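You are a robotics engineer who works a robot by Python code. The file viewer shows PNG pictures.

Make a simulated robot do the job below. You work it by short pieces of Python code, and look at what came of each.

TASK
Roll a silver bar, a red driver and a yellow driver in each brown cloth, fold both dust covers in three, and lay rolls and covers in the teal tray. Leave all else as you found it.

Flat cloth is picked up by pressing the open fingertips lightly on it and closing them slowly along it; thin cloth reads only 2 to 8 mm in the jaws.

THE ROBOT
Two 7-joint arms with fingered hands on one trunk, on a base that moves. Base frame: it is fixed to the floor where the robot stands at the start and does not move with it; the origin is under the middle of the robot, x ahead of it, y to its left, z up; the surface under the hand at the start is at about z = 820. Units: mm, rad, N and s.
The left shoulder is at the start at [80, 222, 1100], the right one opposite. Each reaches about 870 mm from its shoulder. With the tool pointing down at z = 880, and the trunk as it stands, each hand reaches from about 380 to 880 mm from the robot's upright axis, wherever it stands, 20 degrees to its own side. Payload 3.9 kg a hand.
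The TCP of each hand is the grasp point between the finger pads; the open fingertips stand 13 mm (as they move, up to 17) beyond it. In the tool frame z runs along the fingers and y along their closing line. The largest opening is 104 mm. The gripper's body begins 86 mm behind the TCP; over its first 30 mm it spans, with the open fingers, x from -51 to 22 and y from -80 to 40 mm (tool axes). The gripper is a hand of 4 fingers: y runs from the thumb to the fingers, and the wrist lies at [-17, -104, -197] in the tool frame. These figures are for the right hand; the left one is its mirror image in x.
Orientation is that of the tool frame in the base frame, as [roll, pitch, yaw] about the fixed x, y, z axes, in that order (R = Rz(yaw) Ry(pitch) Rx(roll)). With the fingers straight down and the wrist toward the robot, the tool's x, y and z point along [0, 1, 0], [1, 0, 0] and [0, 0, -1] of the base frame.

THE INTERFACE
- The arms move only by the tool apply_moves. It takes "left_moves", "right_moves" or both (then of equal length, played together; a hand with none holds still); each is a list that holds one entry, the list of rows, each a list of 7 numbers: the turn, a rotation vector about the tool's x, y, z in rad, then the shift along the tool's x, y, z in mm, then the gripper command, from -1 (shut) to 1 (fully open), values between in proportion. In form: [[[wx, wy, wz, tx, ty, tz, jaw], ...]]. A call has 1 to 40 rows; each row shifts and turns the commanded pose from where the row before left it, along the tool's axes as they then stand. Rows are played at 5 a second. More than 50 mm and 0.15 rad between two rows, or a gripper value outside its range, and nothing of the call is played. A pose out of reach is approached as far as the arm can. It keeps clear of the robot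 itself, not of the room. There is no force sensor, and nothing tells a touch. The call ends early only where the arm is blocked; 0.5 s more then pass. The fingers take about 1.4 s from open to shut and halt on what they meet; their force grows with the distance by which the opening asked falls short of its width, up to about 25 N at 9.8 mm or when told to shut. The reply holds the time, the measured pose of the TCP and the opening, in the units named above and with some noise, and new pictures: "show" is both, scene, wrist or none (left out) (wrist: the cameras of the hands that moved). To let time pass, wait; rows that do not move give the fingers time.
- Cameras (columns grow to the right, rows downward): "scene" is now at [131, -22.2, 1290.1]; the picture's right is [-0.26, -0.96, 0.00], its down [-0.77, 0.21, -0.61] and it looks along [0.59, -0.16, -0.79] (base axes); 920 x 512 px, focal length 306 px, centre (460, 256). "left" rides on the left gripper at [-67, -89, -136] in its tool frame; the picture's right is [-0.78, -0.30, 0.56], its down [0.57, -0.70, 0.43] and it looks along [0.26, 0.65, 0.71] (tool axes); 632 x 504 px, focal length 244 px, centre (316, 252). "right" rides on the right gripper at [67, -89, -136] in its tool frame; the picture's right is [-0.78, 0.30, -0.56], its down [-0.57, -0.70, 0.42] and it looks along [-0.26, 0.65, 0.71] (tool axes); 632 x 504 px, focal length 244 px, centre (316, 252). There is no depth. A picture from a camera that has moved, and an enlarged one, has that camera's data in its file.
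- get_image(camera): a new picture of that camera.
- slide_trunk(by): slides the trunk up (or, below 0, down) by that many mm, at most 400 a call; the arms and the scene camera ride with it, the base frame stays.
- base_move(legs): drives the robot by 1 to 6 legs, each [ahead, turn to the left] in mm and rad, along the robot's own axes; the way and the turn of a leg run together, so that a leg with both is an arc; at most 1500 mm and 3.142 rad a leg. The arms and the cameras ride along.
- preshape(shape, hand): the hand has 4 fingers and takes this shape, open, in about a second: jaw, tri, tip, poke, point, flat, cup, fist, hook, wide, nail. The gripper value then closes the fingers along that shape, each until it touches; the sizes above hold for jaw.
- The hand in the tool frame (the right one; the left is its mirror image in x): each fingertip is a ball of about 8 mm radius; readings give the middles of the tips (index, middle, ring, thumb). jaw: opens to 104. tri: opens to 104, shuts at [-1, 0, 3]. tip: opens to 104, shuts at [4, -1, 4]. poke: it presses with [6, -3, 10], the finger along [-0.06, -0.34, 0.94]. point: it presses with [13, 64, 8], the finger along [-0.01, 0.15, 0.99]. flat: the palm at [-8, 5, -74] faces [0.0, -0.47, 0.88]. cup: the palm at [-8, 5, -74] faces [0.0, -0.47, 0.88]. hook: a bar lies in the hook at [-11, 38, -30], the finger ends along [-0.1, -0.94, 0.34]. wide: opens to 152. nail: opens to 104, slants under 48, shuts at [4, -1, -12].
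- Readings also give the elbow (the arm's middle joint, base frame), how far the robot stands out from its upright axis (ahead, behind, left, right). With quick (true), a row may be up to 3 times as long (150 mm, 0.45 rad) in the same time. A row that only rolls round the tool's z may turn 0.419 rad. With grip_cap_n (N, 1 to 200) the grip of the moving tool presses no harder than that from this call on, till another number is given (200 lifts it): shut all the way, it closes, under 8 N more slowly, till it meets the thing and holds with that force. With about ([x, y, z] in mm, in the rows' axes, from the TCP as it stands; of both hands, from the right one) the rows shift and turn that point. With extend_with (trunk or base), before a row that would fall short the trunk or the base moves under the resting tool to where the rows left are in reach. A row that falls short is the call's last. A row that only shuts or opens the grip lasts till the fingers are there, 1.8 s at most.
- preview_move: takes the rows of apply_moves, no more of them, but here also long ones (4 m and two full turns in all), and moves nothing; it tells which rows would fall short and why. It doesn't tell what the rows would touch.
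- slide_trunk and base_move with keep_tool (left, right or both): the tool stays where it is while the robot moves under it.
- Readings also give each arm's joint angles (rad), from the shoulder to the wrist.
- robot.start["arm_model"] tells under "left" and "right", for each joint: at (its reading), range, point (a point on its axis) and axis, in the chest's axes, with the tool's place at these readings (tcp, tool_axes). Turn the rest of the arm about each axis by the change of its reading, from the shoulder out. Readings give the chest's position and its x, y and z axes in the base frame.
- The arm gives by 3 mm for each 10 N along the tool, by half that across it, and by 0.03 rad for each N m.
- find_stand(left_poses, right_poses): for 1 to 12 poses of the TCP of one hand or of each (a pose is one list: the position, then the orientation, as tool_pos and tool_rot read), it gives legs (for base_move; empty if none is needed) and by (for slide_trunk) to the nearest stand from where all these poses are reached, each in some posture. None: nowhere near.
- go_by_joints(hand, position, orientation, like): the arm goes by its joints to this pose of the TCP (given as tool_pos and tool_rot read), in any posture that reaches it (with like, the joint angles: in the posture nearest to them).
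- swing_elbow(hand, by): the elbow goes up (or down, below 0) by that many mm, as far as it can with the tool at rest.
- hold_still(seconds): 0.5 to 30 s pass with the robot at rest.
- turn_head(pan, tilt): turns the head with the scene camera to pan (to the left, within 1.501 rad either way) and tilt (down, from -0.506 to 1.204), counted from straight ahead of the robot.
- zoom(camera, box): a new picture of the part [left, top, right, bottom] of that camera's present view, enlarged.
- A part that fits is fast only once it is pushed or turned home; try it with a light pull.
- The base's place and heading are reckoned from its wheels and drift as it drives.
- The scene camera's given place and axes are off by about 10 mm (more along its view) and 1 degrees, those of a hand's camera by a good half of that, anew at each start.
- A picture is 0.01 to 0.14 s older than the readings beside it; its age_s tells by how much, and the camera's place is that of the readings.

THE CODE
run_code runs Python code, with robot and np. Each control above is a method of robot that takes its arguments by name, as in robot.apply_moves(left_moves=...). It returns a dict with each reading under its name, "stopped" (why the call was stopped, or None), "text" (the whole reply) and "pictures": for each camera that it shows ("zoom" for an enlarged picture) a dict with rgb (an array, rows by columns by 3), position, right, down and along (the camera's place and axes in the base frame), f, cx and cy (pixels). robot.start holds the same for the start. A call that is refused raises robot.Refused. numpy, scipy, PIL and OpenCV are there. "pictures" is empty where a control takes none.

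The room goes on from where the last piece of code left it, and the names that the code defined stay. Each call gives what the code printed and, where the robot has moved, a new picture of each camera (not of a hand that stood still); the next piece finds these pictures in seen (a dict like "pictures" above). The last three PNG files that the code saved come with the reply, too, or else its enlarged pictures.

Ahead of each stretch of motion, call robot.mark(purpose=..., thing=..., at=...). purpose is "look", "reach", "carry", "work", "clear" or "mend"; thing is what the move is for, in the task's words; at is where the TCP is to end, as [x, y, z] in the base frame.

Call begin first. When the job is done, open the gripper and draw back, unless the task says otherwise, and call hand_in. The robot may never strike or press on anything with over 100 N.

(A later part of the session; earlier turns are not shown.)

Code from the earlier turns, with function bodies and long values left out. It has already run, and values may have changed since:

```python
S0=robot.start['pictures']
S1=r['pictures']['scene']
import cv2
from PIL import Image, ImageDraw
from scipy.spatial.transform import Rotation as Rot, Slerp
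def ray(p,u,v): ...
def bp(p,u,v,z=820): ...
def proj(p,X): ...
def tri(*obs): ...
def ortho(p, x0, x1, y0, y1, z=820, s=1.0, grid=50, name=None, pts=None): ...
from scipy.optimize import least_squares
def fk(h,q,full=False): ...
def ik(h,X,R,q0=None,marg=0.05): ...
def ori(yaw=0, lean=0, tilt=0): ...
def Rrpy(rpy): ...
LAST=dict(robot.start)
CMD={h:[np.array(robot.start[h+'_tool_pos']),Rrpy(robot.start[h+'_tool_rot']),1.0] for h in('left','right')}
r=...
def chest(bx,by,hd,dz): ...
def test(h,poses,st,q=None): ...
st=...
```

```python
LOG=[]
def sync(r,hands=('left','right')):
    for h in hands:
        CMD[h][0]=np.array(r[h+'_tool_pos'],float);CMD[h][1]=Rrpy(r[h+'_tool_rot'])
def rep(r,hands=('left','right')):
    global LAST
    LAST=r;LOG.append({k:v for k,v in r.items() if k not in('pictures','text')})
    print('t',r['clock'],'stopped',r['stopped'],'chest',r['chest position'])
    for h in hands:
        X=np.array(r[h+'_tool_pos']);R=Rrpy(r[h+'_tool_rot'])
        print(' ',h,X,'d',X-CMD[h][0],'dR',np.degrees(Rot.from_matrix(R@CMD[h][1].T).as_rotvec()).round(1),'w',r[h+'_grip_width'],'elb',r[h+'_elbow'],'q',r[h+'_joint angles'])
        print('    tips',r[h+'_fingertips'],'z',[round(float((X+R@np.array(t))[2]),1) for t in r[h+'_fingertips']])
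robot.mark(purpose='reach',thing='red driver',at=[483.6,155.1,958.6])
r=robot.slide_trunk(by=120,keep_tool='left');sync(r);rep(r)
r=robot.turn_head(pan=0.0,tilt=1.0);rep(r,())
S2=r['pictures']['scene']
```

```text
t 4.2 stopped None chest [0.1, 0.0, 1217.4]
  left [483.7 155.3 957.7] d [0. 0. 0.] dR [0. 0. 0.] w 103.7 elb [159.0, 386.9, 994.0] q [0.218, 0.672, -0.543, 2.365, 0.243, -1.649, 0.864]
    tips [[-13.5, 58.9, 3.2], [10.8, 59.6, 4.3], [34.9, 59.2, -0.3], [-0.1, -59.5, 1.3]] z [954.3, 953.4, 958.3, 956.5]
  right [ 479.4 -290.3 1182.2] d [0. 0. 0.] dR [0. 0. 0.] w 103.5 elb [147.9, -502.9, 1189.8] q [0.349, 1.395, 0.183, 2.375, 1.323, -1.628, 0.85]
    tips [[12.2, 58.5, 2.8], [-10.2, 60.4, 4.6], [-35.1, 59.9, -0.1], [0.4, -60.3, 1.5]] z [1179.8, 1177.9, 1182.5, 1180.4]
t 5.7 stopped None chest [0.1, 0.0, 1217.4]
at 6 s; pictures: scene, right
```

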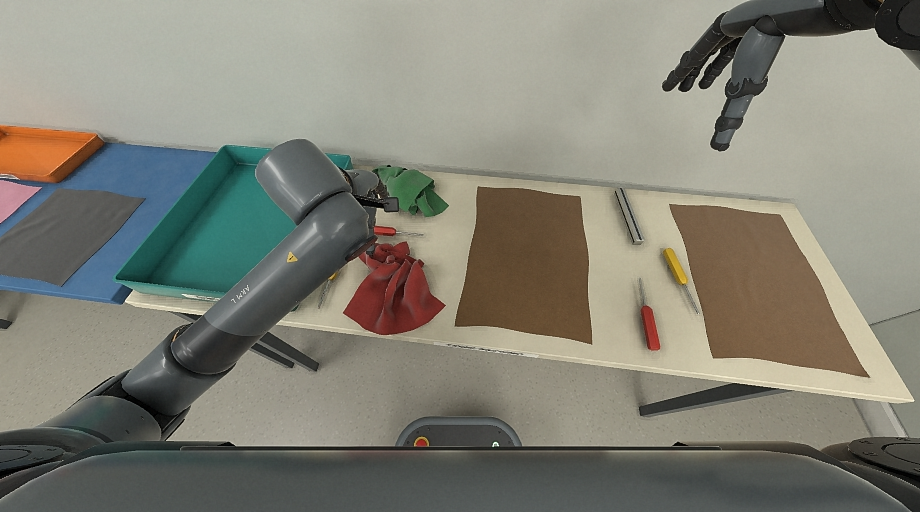

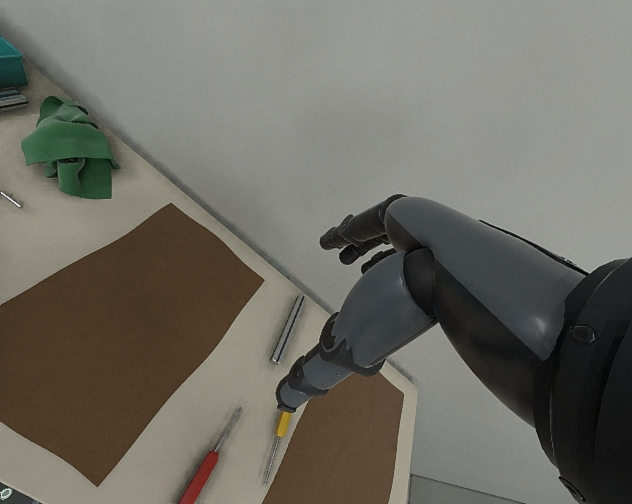

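```python
R2=seen['right'];S2=seen['scene']
def sub(p,u,v,w=4):
    g=cv2.cvtColor(p['rgb'],cv2.COLOR_RGB2GRAY).astype(np.float32)
    g=cv2.GaussianBlur(g,(0,0),0.7)
    c=cv2.cornerSubPix(g,np.array([[[u-.5,v-.5]]],np.float32),(w,w),(-1,-1),(3,50,0.001))[0,0]+.5
    return float(c[0]),float(c[1])
OBS=[]
def addobs(cam,p,d,refine=True,wt=1.0):
    for n,(u,v) in d.items():
        uu,vv=sub(p,u,v) if refine else (u,v)
        if np.hypot(uu-u,vv-v)>3: print('drift',cam,n,u,v,uu,vv);uu,vv=u,v
        OBS.append((cam,p,n,uu,vv,wt))
addobs('scene',S0['scene'],dict(AFL=(403,183.5),AFR=(514,173.5),ANL=(405,339),ANR=(566,319),BFL=(600,165),BFR=(698,156),BNL=(688,301),BNR=(826,282),G1=(374,208.5),R1=(390,318),R2=(255,361)))
addobs('scene',S1,dict(AFL=(749,297),ANL=(610,425),G1=(692,293),R1=(613,392),R2=(503,308)))
addobs('scene',S2,dict(AFL=(477,186),AFR=(581,196),ANL=(455,326),ANR=(592,344),BFL=(669,204),BFR=(780,214),BNL=(712,358),BNR=(869,377),G1=(449,206),R1=(446,306),R2=(343,313)))
addobs('right',S0['right'],dict(AFL=(179,164),AFR=(289,259),G1=(107,152),BFR=(446,393)))
addobs('right',R2,dict(AFL=(171,203),AFR=(264,280),ANR=(98,486),G1=(111,199),BFR=(404,392)))
addobs('left',S0['left'],dict(AFL=(426,123),G1=(405,177),R1=(609,371),R2=(374,490)))
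CAL={c:np.zeros(6) for c in('scene','left','right')}
def cal(p,cam,c=None):
    c=CAL[cam] if c is None else c
    M=np.array([p['right'],p['down'],p['along']],float).T
    M2=M@Rot.from_rotvec(c[3:]).as_matrix()
    q=dict(p);q['position']=np.array(p['position'])+M@c[:3];q['right'],q['down'],q['along']=M2.T
    return q
def ba(zprior=(820,5),verbose=True):
    global PTS,ZT
    names=sorted({o[2] for o in OBS})
    x0=np.r_[np.concatenate([CAL[c] for c in CAL]),820,np.concatenate([next(bp(o[1],o[3],o[4])[:2] for o in OBS if o[2]==n) for n in names])]
    def f(x):
        C={c:x[6*i:6*i+6] for i,c in enumerate(CAL)};res=[]
        for cam,p,n,u,v,wt in OBS:
            i=names.index(n);X=np.r_[x[19+2*i:21+2*i],x[18]]
            res+=list(wt*(proj(cal(p,cam,C[cam]),X)-[u,v])/0.6)
        for c in C:
            s=1 if c=='scene' else .6
            res+=list(C[c]/(s*np.array([6,6,9,.012,.012,.012])))
        res.append((x[18]-zprior[0])/zprior[1])
        for fn in EXTRA: res+=list(fn(C))
        return np.array(res)
    s=least_squares(f,x0,loss='soft_l1',x_scale='jac')
    for i,c in enumerate(CAL): CAL[c]=s.x[6*i:6*i+6]
    ZT=s.x[18];PTS={n:s.x[19+2*i:21+2*i] for i,n in enumerate(names)}
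    if verbose:
        for c in CAL: print(c,CAL[c][:3],np.degrees(CAL[c][3:]))
        print('z',ZT,'rms px',np.sqrt(np.mean((s.fun[:2*len(OBS)]*.6)**2)));print({n:v.round(1).tolist() for n,v in PTS.items()})
    return s
EXTRA=[]
s=ba()
print([(o[0],o[2],(s.fun[2*i:2*i+2]*.6).round(1).tolist()) for i,o in enumerate(OBS) if np.abs(s.fun[2*i:2*i+2]).max()>1.5])
# fingertip overlay
def tipsW(r,h): return np.array(r[h+'_tool_pos'])+np.array(r[h+'_fingertips'])@Rrpy(r[h+'_tool_rot']).T
def overlay(p,pts,name,rad=8,col=(255,255,0)):
    im=p['rgb'].copy()
    for X in pts:
        u,v=proj(p,X);d=(X-p['position'])@p['along']
        cv2.circle(im,(int(u*8),int(v*8)),int(8*rad*p['f']/d),col,1,cv2.LINE_AA,3)
    Image.fromarray(im).save(name)
z=robot.zoom(camera='scene',box=[640,20,820,160])['pictures']['zoom'];ZS_tips=z
overlay(cal(z,'scene'),tipsW(LAST,'right'),'a.png')
z=robot.zoom(camera='right',box=[220,200,450,430])['pictures']['zoom'];ZR_tips=z
overlay(cal(z,'right'),tipsW(LAST,'right'),'b.png')
z=robot.zoom(camera='left',box=[190,190,420,420])['pictures']['zoom'];ZL_tips=z
overlay(cal(z,'left'),tipsW(LAST,'left'),'c.png')
R_tips=dict(LAST)
```

```text
scene [3.82 1.52 5.21] [-0.12  0.2   0.15]
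left [ 0.89  4.52 -4.04] [-0.23  0.12  0.29]
right [-0.12 -1.36 -4.39] [ 0.23 -0.44  0.21]
z 821.643661484688 rms px 0.1315653892428867
{'AFL': [712.7, -51.8], 'AFR': [677.6, -311.8], 'ANL': [334.8, 6.0], 'ANR': [299.0, -254.3], 'BFL': [651.4, -529.5], 'BFR': [616.9, -789.0], 'BNL': [273.1, -471.1], 'BNR': [239.1, -737.6], 'G1': [645.9, 21.7], 'R1': [378.6, 23.5], 'R2': [363.0, 229.7]}
[]
at 6 s; pictures: a.png, b.png, c.png
```

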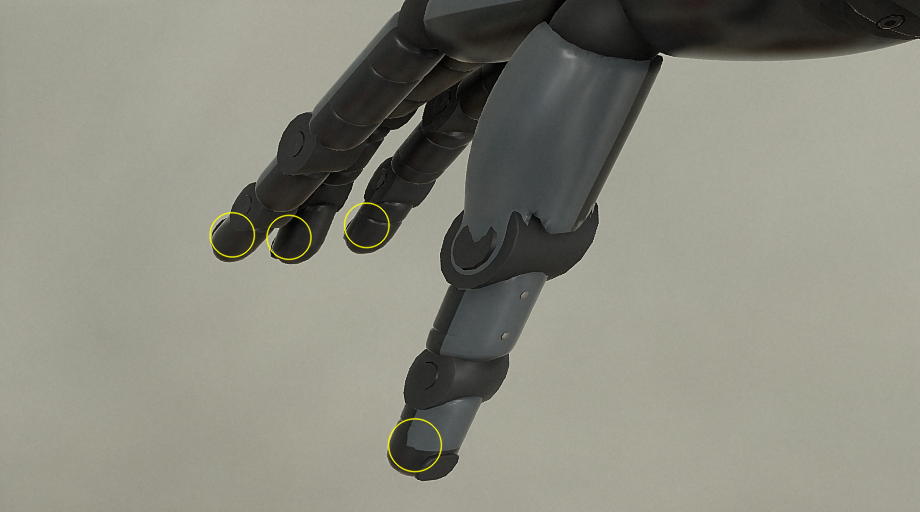

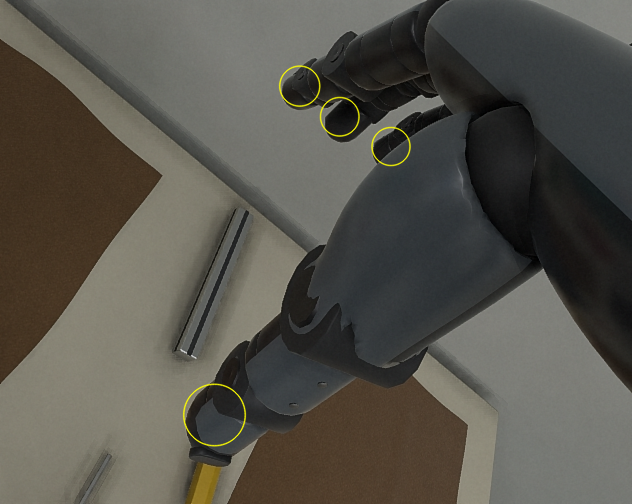

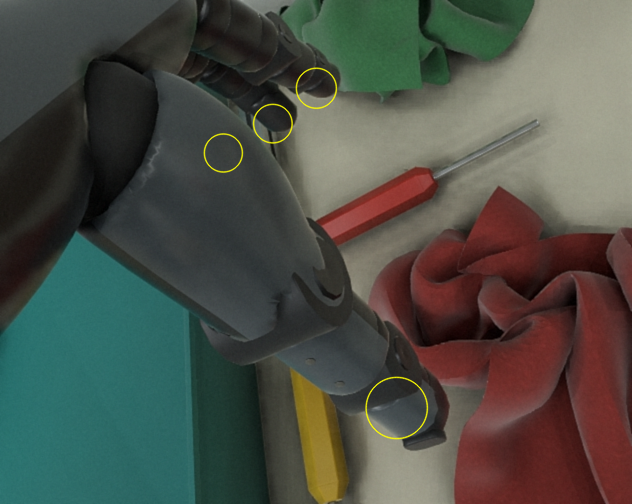

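```python
def zoomW(cam,X,half,ref=None):
    ref=robot.get_image(camera=cam)['pictures'][cam] if ref is None else ref
    p=cal(ref,cam);u,v=proj(p,X);H,W=ref['rgb'].shape[:2]
    hw=half*p['f']/((np.array(X)-p['position'])@p['along']);hh=hw*H/W
    if W>H*1.5: hh=hw;hw=hh*W/H
    hw=min(hw,W/2);hh=min(hh,H/2)
    u=np.clip(u,hw,W-hw);v=np.clip(v,hh,H-hh)
    return cal(robot.zoom(camera=cam,box=[int(u-hw),int(v-hh),int(u+hw),int(v+hh)])['pictures']['zoom'],cam)
z1=zoomW('scene',[500,-410,830],210);ortho(z1,270,740,-520,-300,z=ZT+10,s=2.4,grid=20,name='a.png')
z2=zoomW('left',[560,170,830],110);ortho(z2,500,640,60,300,z=ZT+10,s=4,grid=20,name='b.png')
z3=zoomW('scene',[560,170,830],110);ortho(z3,500,640,60,300,z=ZT+10,s=4,grid=20,name='c.png')
```

```text
at 6 s; pictures: a.png, b.png, c.png
```

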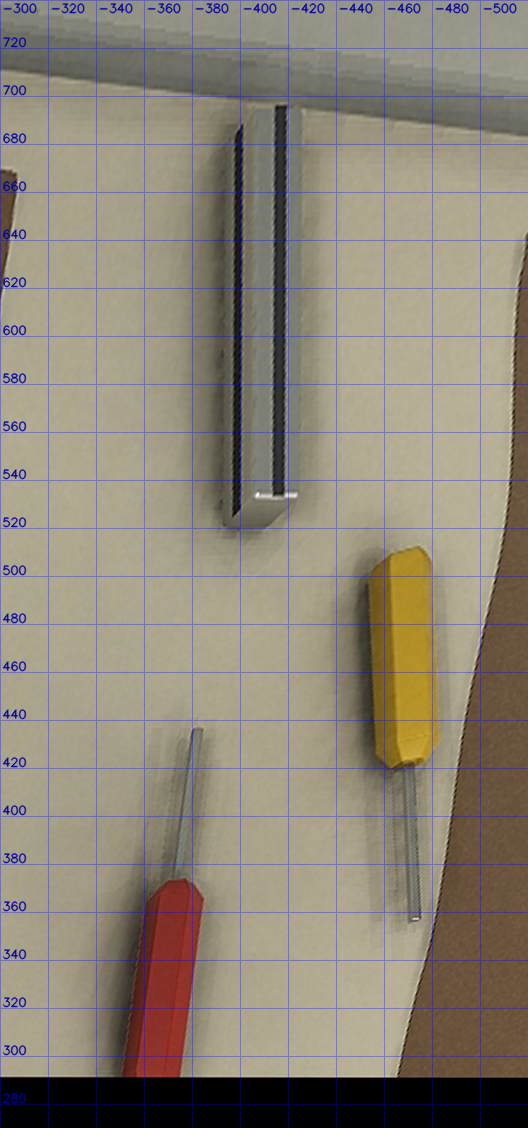

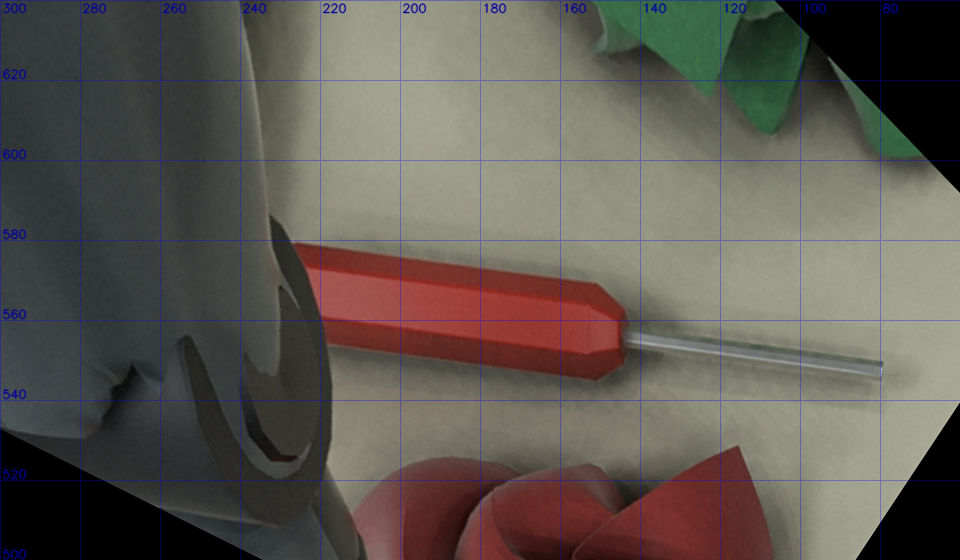

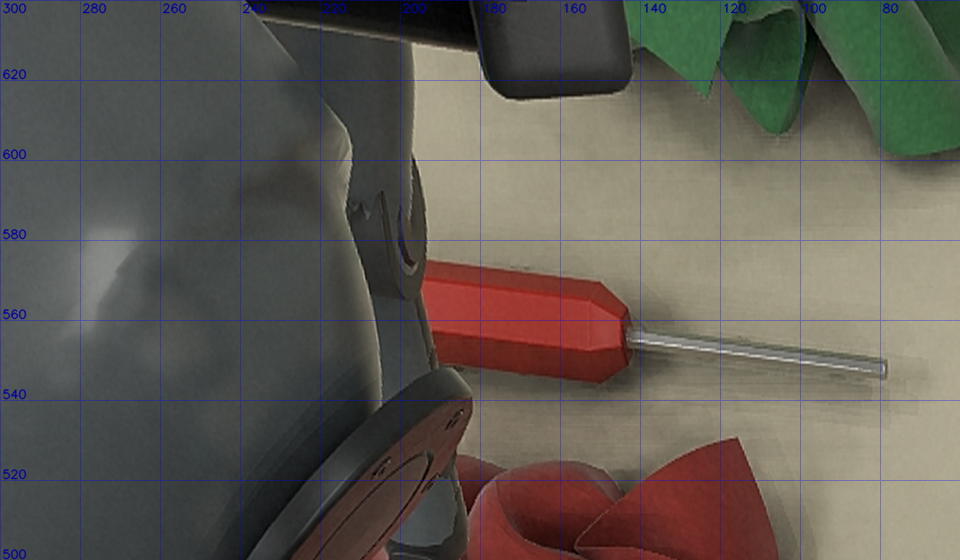

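```python
z1=zoomW('scene',[400,-420,830],120);Image.fromarray(z1['rgb']).save('a.png')
z2=zoomW('right',[360,-380,830],110);Image.fromarray(z2['rgb']).save('b.png')
ortho(z1,260,530,-500,-320,z=ZT+10,s=3.5,grid=20,name='c.png')
```

```text
at 6 s; pictures: a.png, b.png, c.png
```

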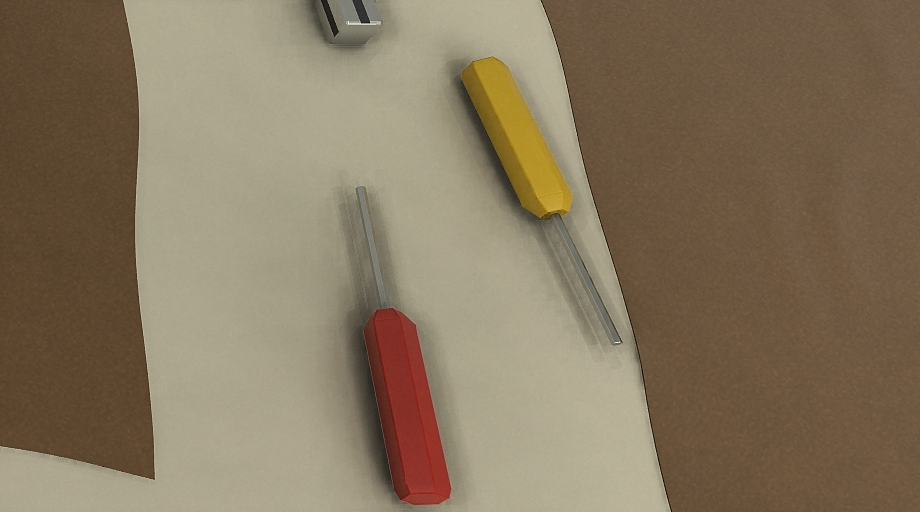

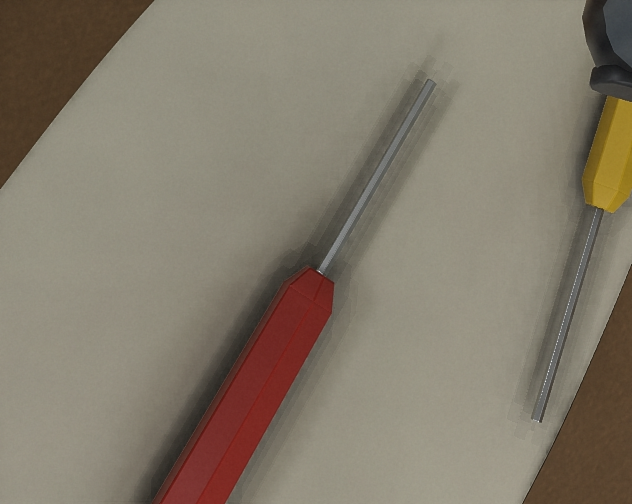

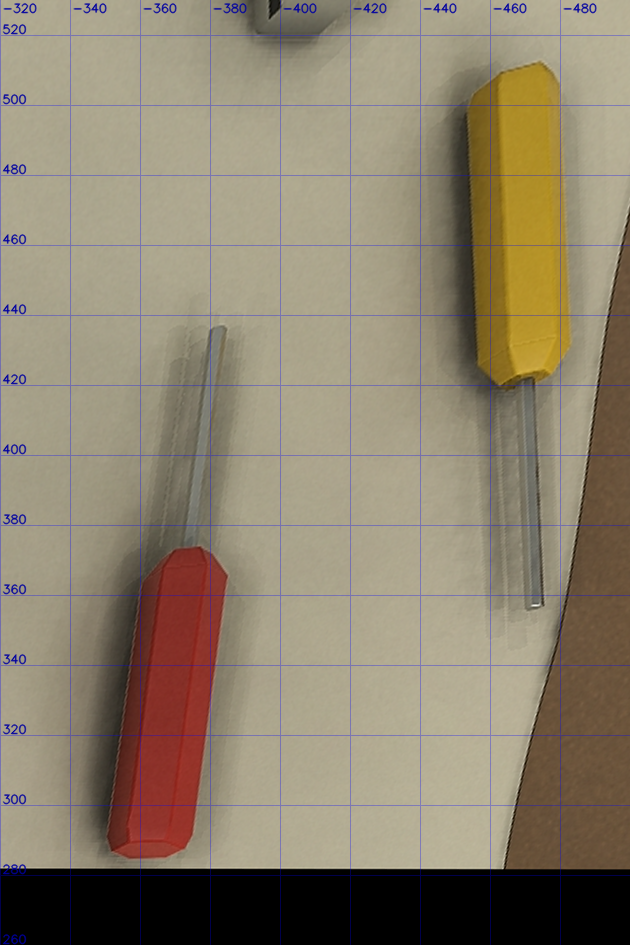

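```python
from scipy.interpolate import PchipInterpolator
def J(w): return float(np.clip(w/52.-1,-1,1))
for h in CMD: CMD[h][2]=104.
def K(pos=None,R=None,w=None,v=40,n=None): return dict(pos=pos,R=R,w=w,v=v,n=n)
def fill(h,keys):
    P=[CMD[h][0]];Rs=[CMD[h][1]];W=[CMD[h][2]];N=[]
    for k in keys:
        P.append(P[-1] if k['pos'] is None else np.array(k['pos'],float));Rs.append(Rs[-1] if k['R'] is None else k['R']);W.append(W[-1] if k['w'] is None else k['w'])
        a=np.linalg.norm(Rot.from_matrix(Rs[-2].T@Rs[-1]).as_rotvec())
        N.append(k['n'] or max(1,int(np.ceil(max(np.linalg.norm(P[-1]-P[-2])/k['v'],a/0.14)))))
    return P,Rs,W,N
def sample(P,Rs,W,N,smooth):
    T=np.r_[0,np.cumsum(N)];t=np.arange(T[-1]+1)
    X=PchipInterpolator(T,np.array(P))(t) if smooth and len(T)>2 else np.stack([np.interp(t,T,np.array(P)[:,i]) for i in range(3)],1)
    return X,Slerp(T,Rot.from_matrix(np.array(Rs)))(t).as_matrix(),np.interp(t,T,W)
def torows(X,R,W):
    return [[*Rot.from_matrix(R[i].T@R[i+1]).as_rotvec().tolist(),*(R[i].T@(X[i+1]-X[i])).tolist(),J(W[i+1])] for i in range(len(X)-1)]
def go(left=None,right=None,smooth=True,preview=False,show=None,quiet=False,**kw):
    F={h:fill(h,k) for h,k in(('left',left),('right',right)) if k}
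    if len(F)==2 and len(left)==len(right): N={h:list(np.maximum(F['left'][3],F['right'][3])) for h in F};same=True
    else: N={h:list(F[h][3]) for h in F};same=False
    for it in range(60):
        Sx={h:sample(*F[h][:3],N[h],smooth) for h in F};bad=False
        for h in F:
            d=np.linalg.norm(np.diff(Sx[h][0],axis=0),axis=1)
            if d.max()>49.5:
                i=np.searchsorted(np.cumsum(N[h]),d.argmax(),side='right');bad=True
                for g in (F if same else [h]): N[g][i]+=1
                break
        if not bad: break
    rows={h:torows(*Sx[h]) for h in F};n=max(len(v) for v in rows.values())
    for h in rows: rows[h]+=[[0,0,0,0,0,0,rows[h][-1][6]]]*(n-len(rows[h]))
    if preview:
        r=robot.preview_move(**{h+'_moves':[rows[h][:40]] for h in rows});print(n,'rows:',r['text']);return r
    for a in range(0,n,40):
        k2=dict(kw)
        if show and a+40>=n: k2['show']=show
        r=robot.apply_moves(**{h+'_moves':[rows[h][a:a+40]] for h in rows},**k2)
        for h in F:
            i=min(a+40,len(Sx[h][0])-1);CMD[h]=[Sx[h][0][i],Sx[h][1][i],float(Sx[h][2][i])]
        if r['stopped']:
            print('STOPPED',r['text']);rep(r,tuple(F));sync(r,tuple(F));raise RuntimeError('stopped')
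    if quiet:
        global LAST
        LAST=r;LOG.append({k:v for k,v in r.items() if k not in('pictures','text')})
    else: rep(r,tuple(F))
    return r
robot.mark(purpose='reach',thing='red driver',at=[560,180,841])
r=go(left=[K([560,180,885],ori(-7),44,n=5)])
```

```text
t 7.2 stopped None chest [0.3, 0.0, 1217.4]
  left [560.6 179.6 885.4] d [ 0.6 -0.4  0.4] dR [-0.  -0.1  0. ] w 50.1 elb [170.1, 388.3, 997.9] q [0.257, 0.677, -0.529, 2.026, 0.344, -1.297, 0.668]
    tips [[-9.6, 31.6, 3.2], [10.8, 32.0, 4.8], [31.7, 31.3, 0.3], [-0.4, -32.6, 3.3]] z [882.3, 880.7, 885.1, 882.0]
at 7 s; pictures: scene, left
```

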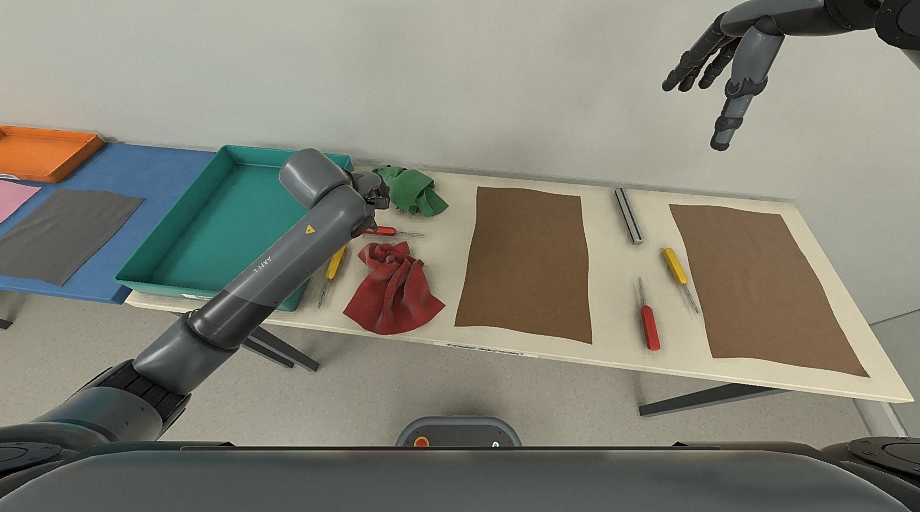

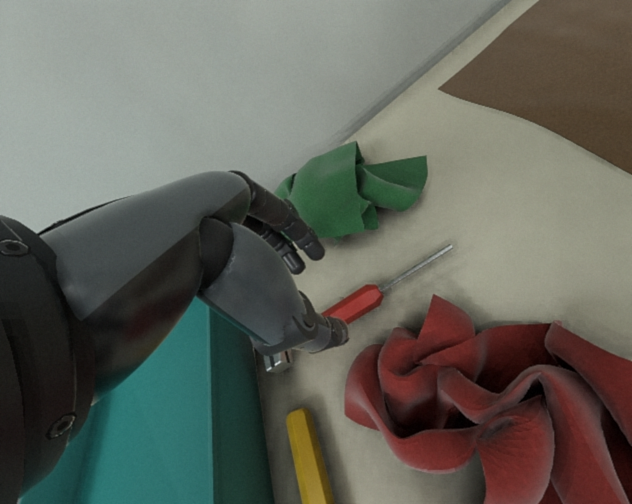

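```python
L1=seen['left'];S3=seen['scene']
addobs('left',L1,dict(AFL=(438,89),G1=(427,155)))
s=ba()
z2=zoomW('left',[560,190,830],130);ortho(z2,440,640,60,340,z=ZT+10,s=3.5,grid=20,name='b.png')
z3=zoomW('scene',[480,250,830],140);ortho(z3,340,640,160,380,z=ZT+10,s=3,grid=20,name='c.png')
```

```text
scene [3.8  0.65 5.18] [-0.15  0.15  0.1 ]
left [-0.19  3.37 -3.35] [-0.28  0.06  0.29]
right [ 0.46 -1.57 -3.25] [ 0.34 -0.45  0.2 ]
z 819.9186069420064 rms px 0.23110789111907515
{'AFL': [715.6, -51.1], 'AFR': [680.4, -312.2], 'ANL': [336.1, 6.4], 'ANR': [300.5, -254.9], 'BFL': [654.3, -530.5], 'BFR': [619.9, -790.8], 'BNL': [274.7, -472.6], 'BNR': [240.9, -740.0], 'G1': [648.3, 22.7], 'R1': [380.0, 23.7], 'R2': [364.2, 231.4]}
at 7 s; pictures: b.png, c.png
```

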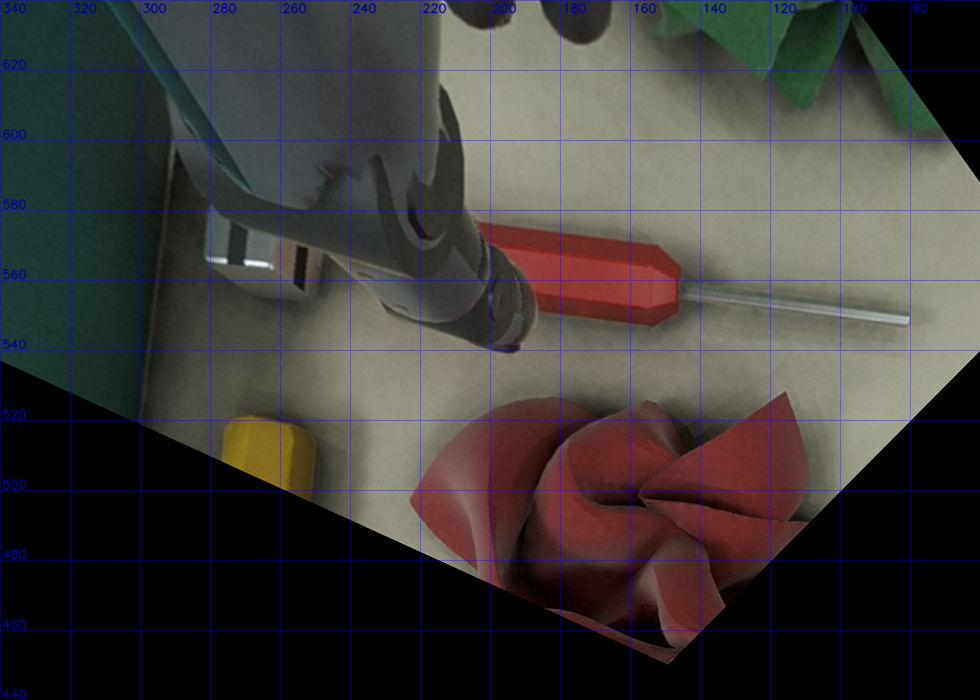

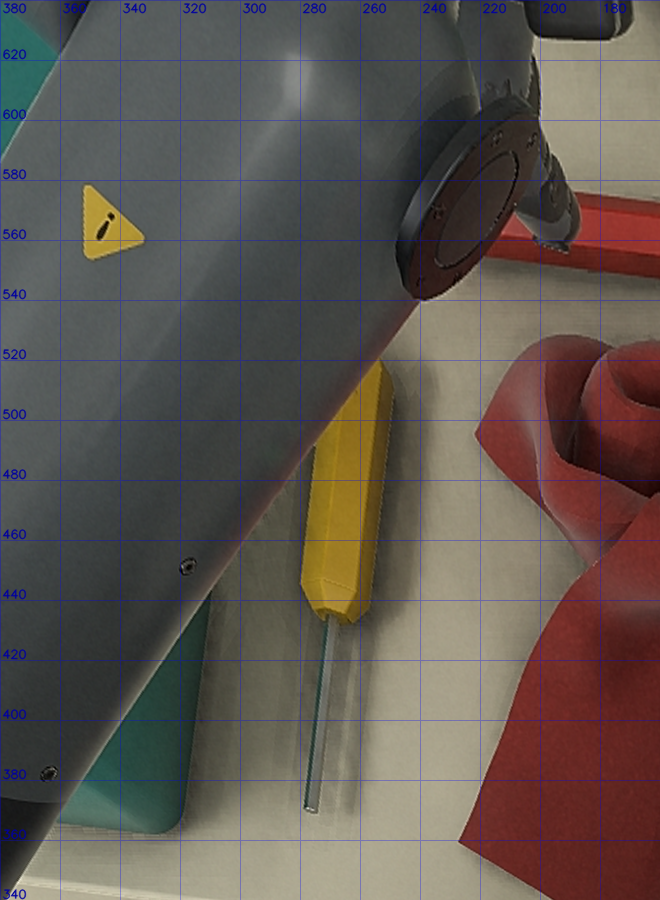

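```python
class Frame:
    def __init__(s,o,yaw): s.o=np.array(o,float);s.yaw=yaw;a=np.radians(yaw);s.u=np.array([np.cos(a),np.sin(a)]);s.v=np.array([-np.sin(a),np.cos(a)])
    def __call__(s,u,v,z): return np.r_[s.o+u*s.u+v*s.v,z]
    def inv(s,X): d=np.array(X[:2])-s.o;return np.r_[d@s.u,d@s.v,X[2:]]
    def R(s,yaw=0,lean=0,tilt=0): return ori(s.yaw+yaw,lean,tilt)
FA=Frame([318.3,-124.2],-8.2)
r=go(left=[K([561.5,182,850],ori(-7),40,n=2),K([561.5,182,835.5],n=2)])
r=go(left=[K(w=0,n=1)],grip_cap_n=12)
```

```text
t 8.6 stopped None chest [0.2, 0.1, 1217.4]
  left [561.9 181.6 836.1] d [ 0.4 -0.4  0.6] dR [-0.  -0.2  0.1] w 41.2 elb [157.9, 381.1, 989.1] q [0.215, 0.649, -0.572, 1.927, 0.279, -1.173, 0.667]
    tips [[-8.9, 26.8, 4.5], [10.9, 28.0, 3.9], [32.3, 29.0, 0.3], [-0.1, -28.6, 3.5]] z [831.7, 832.3, 835.9, 832.5]
t 11.0 stopped None chest [0.0, 0.0, 1217.4]
  left [562.  181.7 836.9] d [ 0.5 -0.3  1.4] dR [-0.  -0.2  0.1] w 14.5 elb [157.9, 381.1, 989.1] q [0.215, 0.649, -0.572, 1.929, 0.279, -1.173, 0.667]
    tips [[-8.2, 14.7, 4.2], [11.2, 13.8, 3.6], [30.4, 8.8, 1.1], [0.0, -16.8, 2.7]] z [832.8, 833.3, 835.8, 834.1]
at 11 s; pictures: scene, left
```

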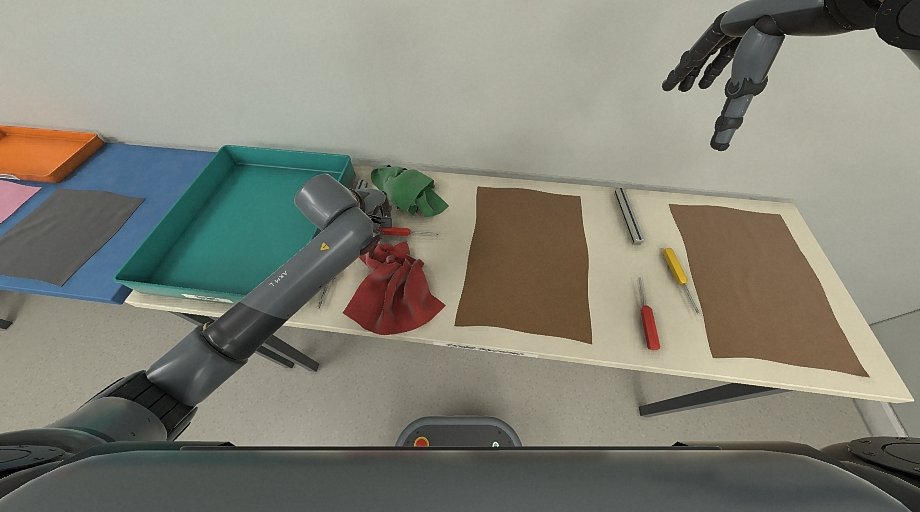

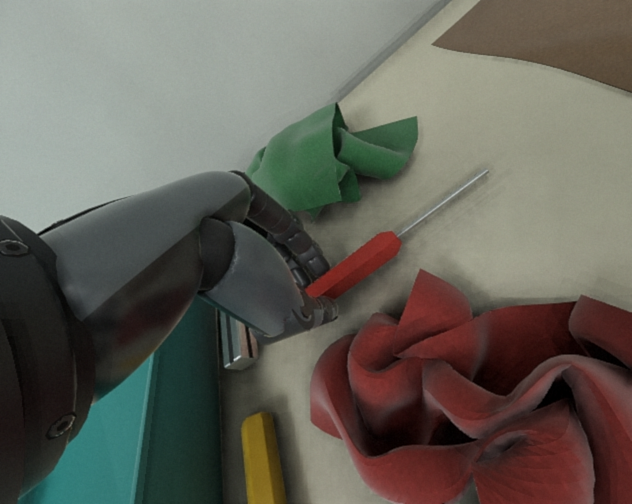

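```python
z2=zoomW('left',[560,160,830],95);Image.fromarray(z2['rgb']).save('a.png');ortho(z2,500,640,20,280,z=ZT+10,s=3.5,grid=20,name='b.png',pts=tipsW(LAST,'left'))
z3=zoomW('scene',[560,130,830],110);ortho(z3,500,640,20,280,z=ZT+10,s=3.5,grid=20,name='c.png',pts=tipsW(LAST,'left'))
```

```text
at 11 s; pictures: a.png, b.png, c.png
```

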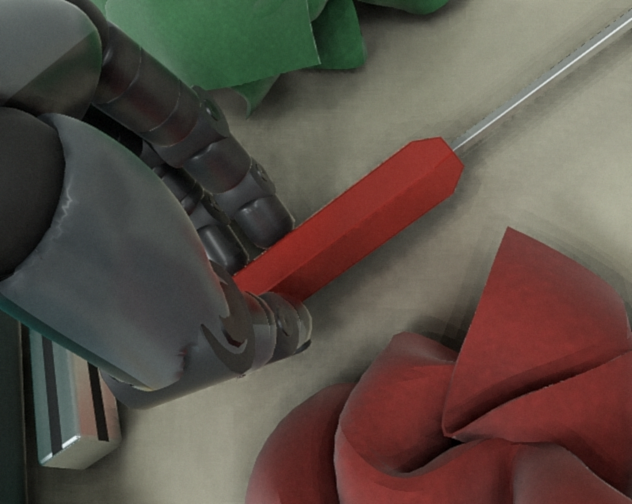

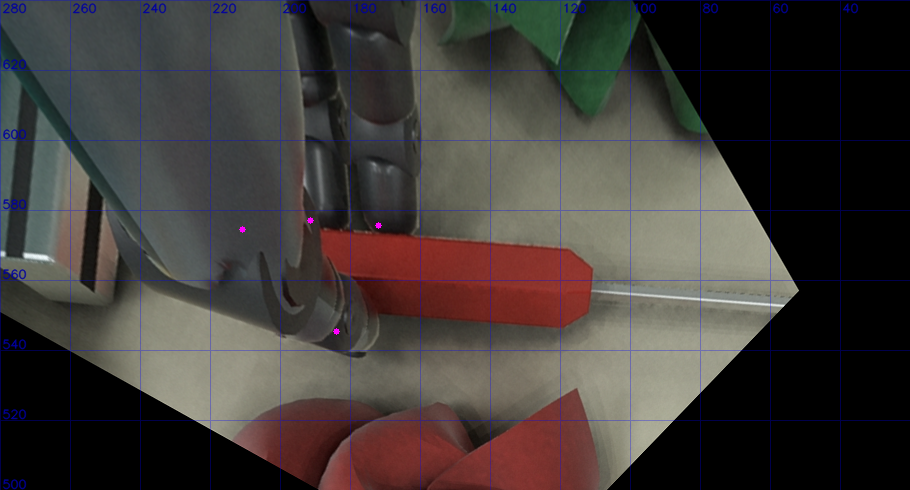

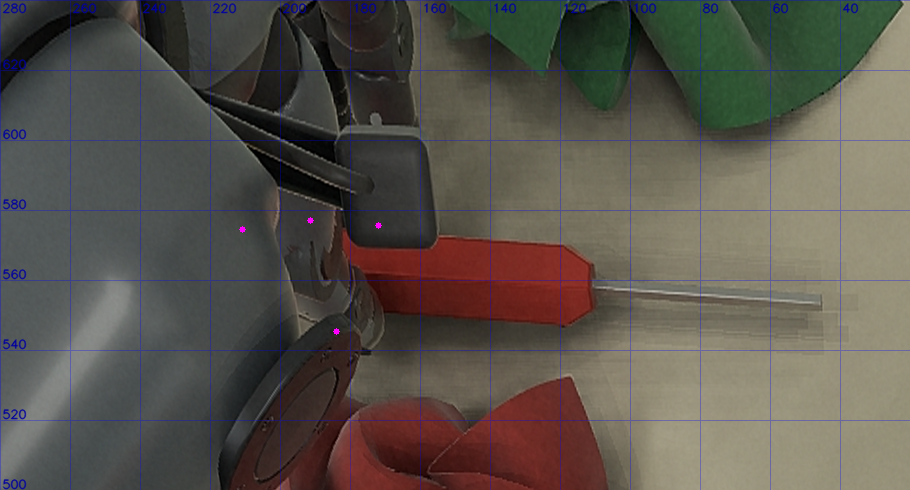

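```python
robot.mark(purpose='carry',thing='red driver',at=FA(150,44,836).tolist())
r=go(left=[K([561.5,182,860],n=2),K([550,150,905],n=2),K(FA(160,110,905),FA.R(-3),v=40),K(FA(152,44,872),FA.R(-3),v=30)])
```

```text
t 13.9 stopped None chest [0.2, -0.3, 1217.3]
  left [ 475.4 -103.4  873.7] d [ 0.38 -1.07  1.7 ] dR [-0.3 -0.   0.1] w 14.5 elb [241.9, 242.0, 979.0] q [0.552, 0.211, -1.101, 1.829, 0.01, -1.531, 1.11]
    tips [[-8.1, 14.0, 4.3], [11.2, 13.8, 3.6], [30.4, 8.8, 1.1], [0.0, -16.8, 2.7]] z [869.5, 870.1, 872.5, 871.0]
at 14 s; pictures: scene, left
```

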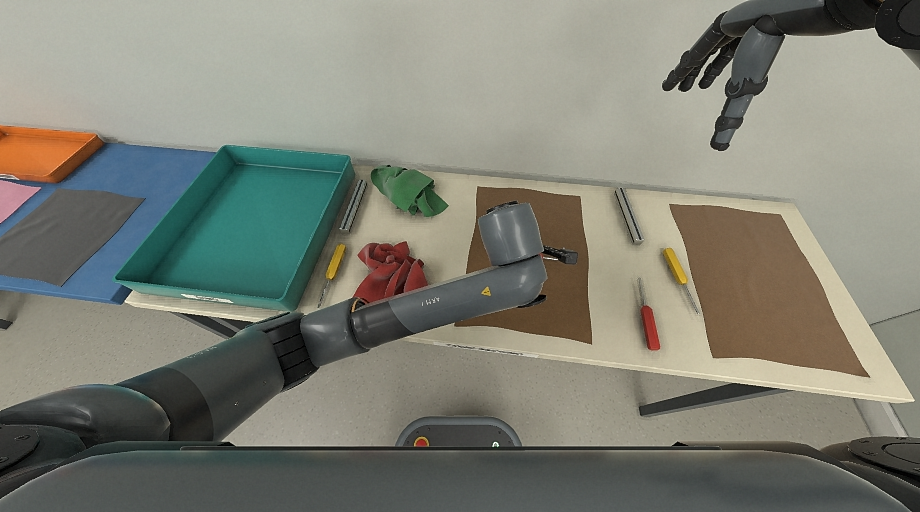

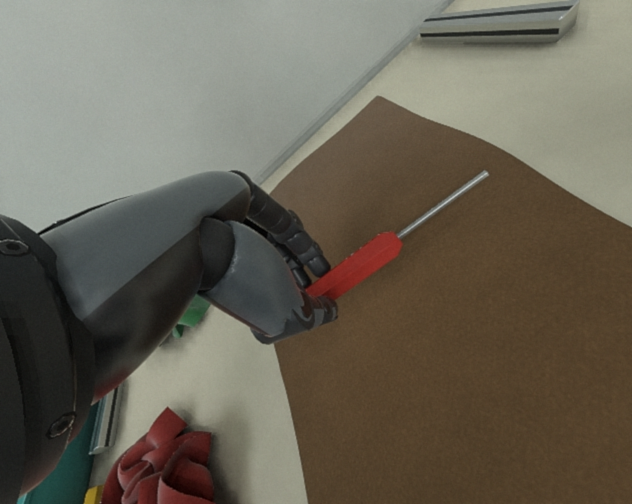

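```python
L2=seen['left']
addobs('left',L2,dict(AFR=(377,95)))
s=ba()
ZT_=ZT
zt=zoomW('scene',[560,280,830],200);Image.fromarray(zt['rgb']).save('a.png')
ortho(zt,340,780,180,400,z=ZT+10,s=2.5,grid=20,name='b.png')
ZTRAY=zoomW('scene',[580,500,850],260);Image.fromarray(ZTRAY['rgb']).save('c.png')
```

```text
scene [3.93 0.62 5.17] [-0.18  0.12  0.1 ]
left [ 0.33  3.83 -4.74] [-0.2  -0.04  0.35]
right [-0.23 -1.92 -3.56] [ 0.29 -0.49  0.18]
z 820.9841570287899 rms px 0.24838656842757512
{'AFL': [713.8, -50.8], 'AFR': [678.8, -310.7], 'ANL': [335.4, 6.5], 'ANR': [299.9, -254.1], 'BFL': [652.8, -528.8], 'BFR': [618.6, -788.2], 'BNL': [274.3, -471.3], 'BNR': [240.6, -738.0], 'G1': [646.8, 22.7], 'R1': [379.2, 23.8], 'R2': [363.4, 231.1]}
at 14 s; pictures: a.png, b.png, c.png
```

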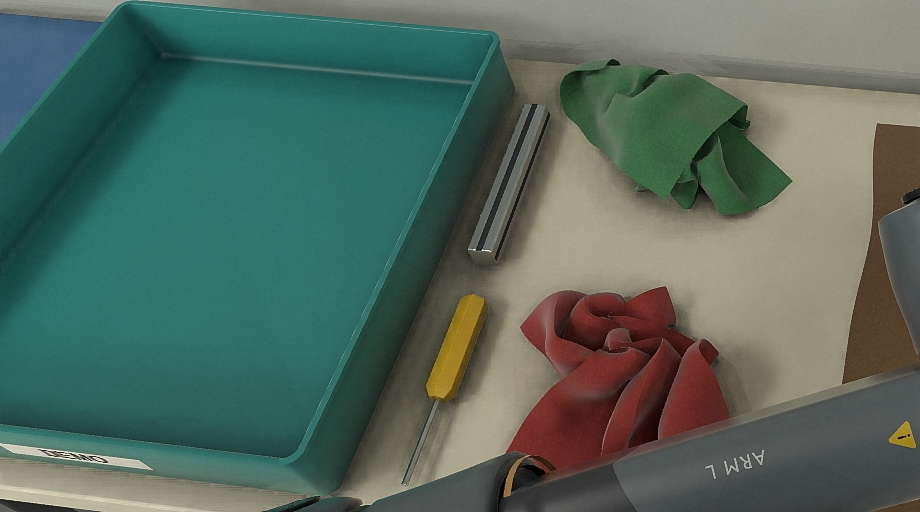

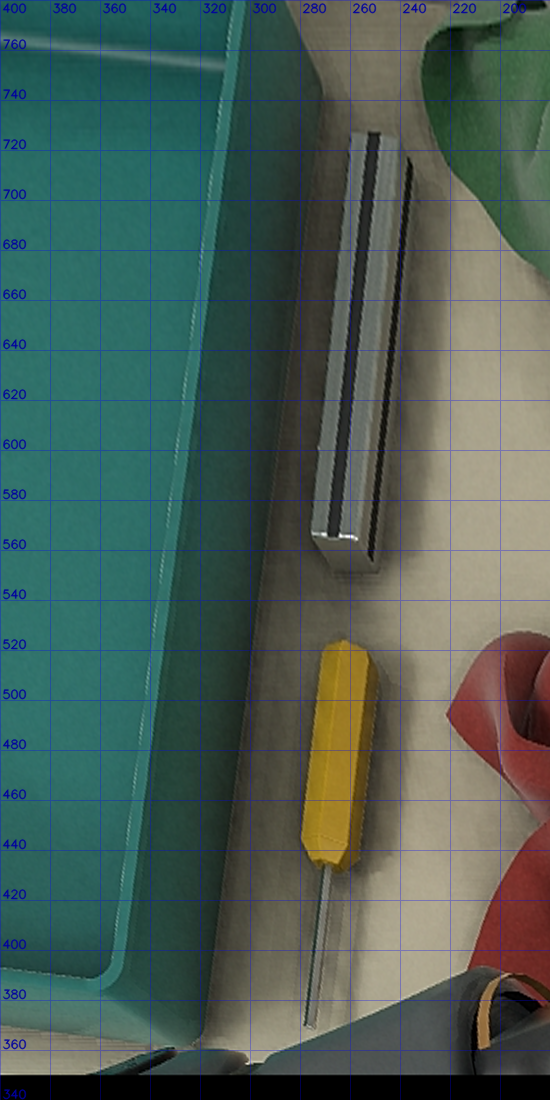

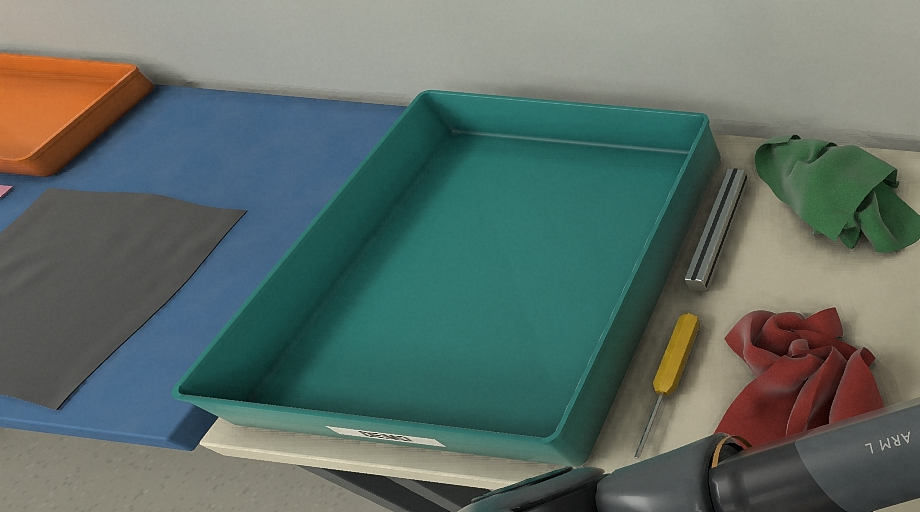

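```python
c1=cal(S1,'scene');c2=cal(S2,'scene');cR=cal(R2,'right')
print('FL',tri((ZTRAY,424,91),(c1,513,123.7)))
print('NL',tri((ZTRAY,174,391),(c1,388,167.5)))
print('FR',tri((ZTRAY,708,115),(cR,24,58)))
for z in (880,890): print(z,[bp(ZTRAY,u,v,z).round() for u,v in[(422,89),(172,393),(711,114),(558,443)]])
print('base',[bp(ZTRAY,u,v,821).round() for u,v in[(721,163),(588,464),(215,416)]],'inner floor',[bp(ZTRAY,u,v,824).round() for u,v in[(452,131),(688,153)]])
print('wall base',[bp(cal(S2,'scene'),u,v,821).round() for u,v in [(440,172),(600,183),(790,202)]])
# thumb/finger joints of the right hand (open), from the two earlier zooms
zs=cal(ZS_tips,'scene');zr=cal(ZR_tips,'right')
X0=np.array(R_tips['right_tool_pos']);R0=Rrpy(R_tips['right_tool_rot'])
for nm,a,b in[('thumb mcp disc',(474,245),(310,315)),('thumb screw1',(525,295),(323,383)),('thumb screw2',(505,336),(293,404)),('nail',(440,470),(210,457)),('thumb base',(552,25),(470,115)),('thumb base back',(657,57),(538,265)),('index pip disc',(297,143),(338,45)),('index dip',(248,195),(305,72)),('thumb mcp back',(597,208),(427,350))]:
    X,e=tri((zs,*a),(zr,*b));print(nm,R0.T@(X-X0),e)
```

```text
FL (array([818.29, 626.18, 867.53]), [1.2, 1.2])
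NL (array([413.13, 668.6 , 873.2 ]), [0.1, 0.1])
FR (array([761.91, 274.39, 875.95]), [2.3, 2.3])
880 [array([805., 613., 880.]), array([408., 661., 880.]), array([762., 271., 880.]), array([362., 319., 880.])]
890 [array([792., 602., 890.]), array([402., 648., 890.]), array([750., 266., 890.]), array([357., 313., 890.])]
base [array([747., 274., 821.]), array([368., 323., 821.]), array([415., 682., 821.])] inner floor [array([799., 611., 824.]), array([761., 315., 824.])]
wall base [array([767.,  50., 821.]), array([ 726., -373.,  821.]), array([ 659., -836.,  821.])]
thumb mcp disc [ 15.74 -47.01 -51.98] [1.7, 1.7]
thumb screw1 [  1.06 -54.72 -42.96] [0.3, 0.3]
thumb screw2 [  0.55 -58.21 -33.24] [0.3, 0.3]
nail [ -3.47 -68.23   3.5 ] [0.6, 0.6]
thumb base [ 21.24 -24.99 -94.69] [0.7, 0.7]
thumb base back [  4.66 -42.46 -94.54] [0.2, 0.2]
index pip disc [ 20.72  43.05 -36.2 ] [1.0, 1.0]
index dip [ 20.17  49.82 -14.59] [1.3, 1.3]
thumb mcp back [ -7.96 -45.59 -61.23] [0.1, 0.1]
at 14 s; pictures: none, as the robot has not moved
```

```python
p=robot.get_image(camera='right')['pictures']['right'];Image.fromarray(p['rgb']).save('a.png')
ZA=zoomW('right',CMD['left'][0]+[0,0,40],100,p);Image.fromarray(ZA['rgb']).save('b.png')
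ZB=zoomW('left',CMD['left'][0]+[0,0,40],70);Image.fromarray(ZB['rgb']).save('c.png')
```

```text
at 14 s; pictures: a.png, b.png, c.png
```

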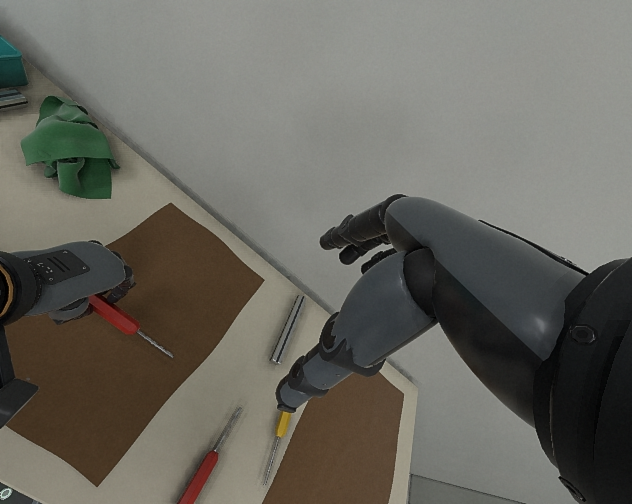

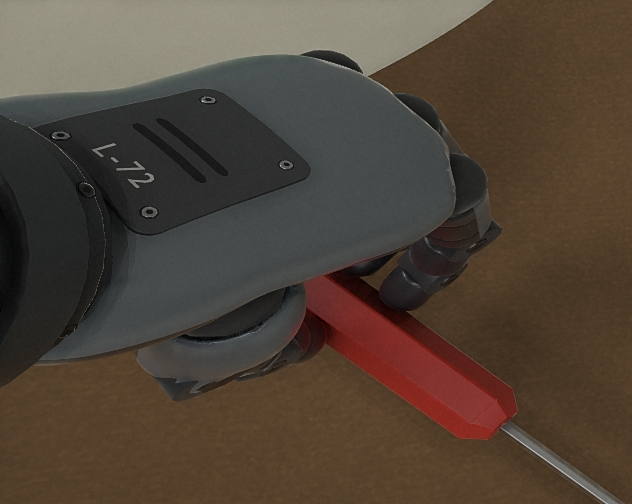

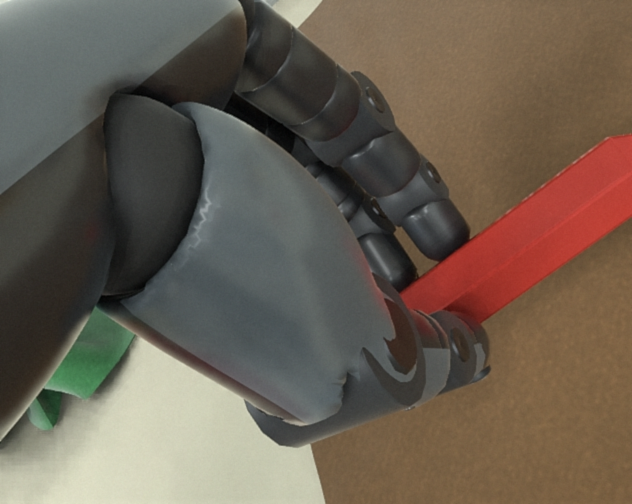

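```python
X0=np.array(LAST['left_tool_pos']);R0=Rrpy(LAST['left_tool_rot'])
def onx(p,u,v,x):
    o,d=ray(p,u,v);o=R0.T@(o-X0);d=R0.T@d;return o+d*(x-o[0])/d[0]
for nm,uv,x in[('thumb mcp disc',(396,335),-15),('thumb knuckle back',(285,445),0),('thumb knuckle back',(285,445),-8),('thumb ip disc',(460,342),-10),('nail',(482,374),0),('index pip disc',(373,97),-19),('index dip disc',(431,172),-18)]:
    print(nm,onx(ZB,*uv,x))
for nm,uv,x in[('thumb knuckle',(175,400),-15),('index pip back',(500,228),-19),('index mcp',(487,180),-19)]:
    print(nm,onx(ZA,*uv,x))
print(tri((ZA,175,395),(ZB,372,352)), R0.T@(tri((ZA,175,395),(ZB,372,352))[0]-X0))
print('driver tip',R0.T@(tri((cal(p,'right'),172,357),(cal(L2,'left'),487,173))[0]-X0))
st=(0,0,0,120)
test('left',[('yel+84',[475,266,836],ori(84)),('bar+84',[636,255,836],ori(84))],st,np.array(LAST['left_joint angles']))
test('left',[('yel',[475,266,836],ori(-96,12)),('bar',[636,255,836],ori(-96,12))],st,np.array(LAST['left_joint angles']))
test('right',[('yel+84',[475,266,836],ori(84)),('bar+84',[636,255,836],ori(84)),('bar+84',[625,255,836],ori(84,-10))],st)
```

```text
thumb mcp disc [-15.   -33.26 -43.97]
thumb knuckle back [  0.   -49.   -60.25]
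thumb knuckle back [ -8.   -54.49 -69.56]
thumb ip disc [-10.   -20.39  -6.88]
nail [  0.   -15.64  22.26]
index pip disc [-19.    50.02 -22.21]
index dip disc [-18.    34.32  -0.36]
thumb knuckle [-15.   -48.52 -47.39]
index pip back [-19.    44.13 -16.4 ]
index mcp [-19.    38.77 -71.29]
(array([ 424.56, -114.22,  938.96]), [1.5, 1.5]) [-20.73 -47.7  -65.24]
driver tip [-134.95    4.28    6.83]
left yel+84 err 0.0 0.000 [ 0.09  0.09 -0.33  1.79 -0.55 -1.96  1.63] elbow [126. 239. 932.]
left bar+84 err 0.0 0.000 [ 0.63  0.09 -0.26  1.09 -0.37 -1.78  1.73] elbow [ 271.  219. 1000.]
left yel err 0.0 0.000 [ 0.21  0.72 -0.24  1.88  1.19 -1.67 -1.15] elbow [ 157.  404. 1006.]
left bar err 0.0 0.000 [ 0.8   0.52 -0.4   1.02  1.17 -1.59 -1.4 ] elbow [ 307.  325. 1067.]
right yel+84 err 0.0 0.000 [ 0.92 -0.06 -1.08  1.21  0.92 -0.98 -0.23] elbow [ 302. -142. 1047.]
right bar+84 err 26.8 0.119 [ 1.35 -0.26 -1.1   0.36  1.59 -0.75 -0.82] elbow [ 319.  -62. 1144.]
right bar+84 err 15.4 0.067 [ 1.28 -0.24 -0.9   0.36  1.59 -0.75 -1.01] elbow [ 321.  -71. 1134.]
at 14 s; pictures: none, as the robot has not moved
```

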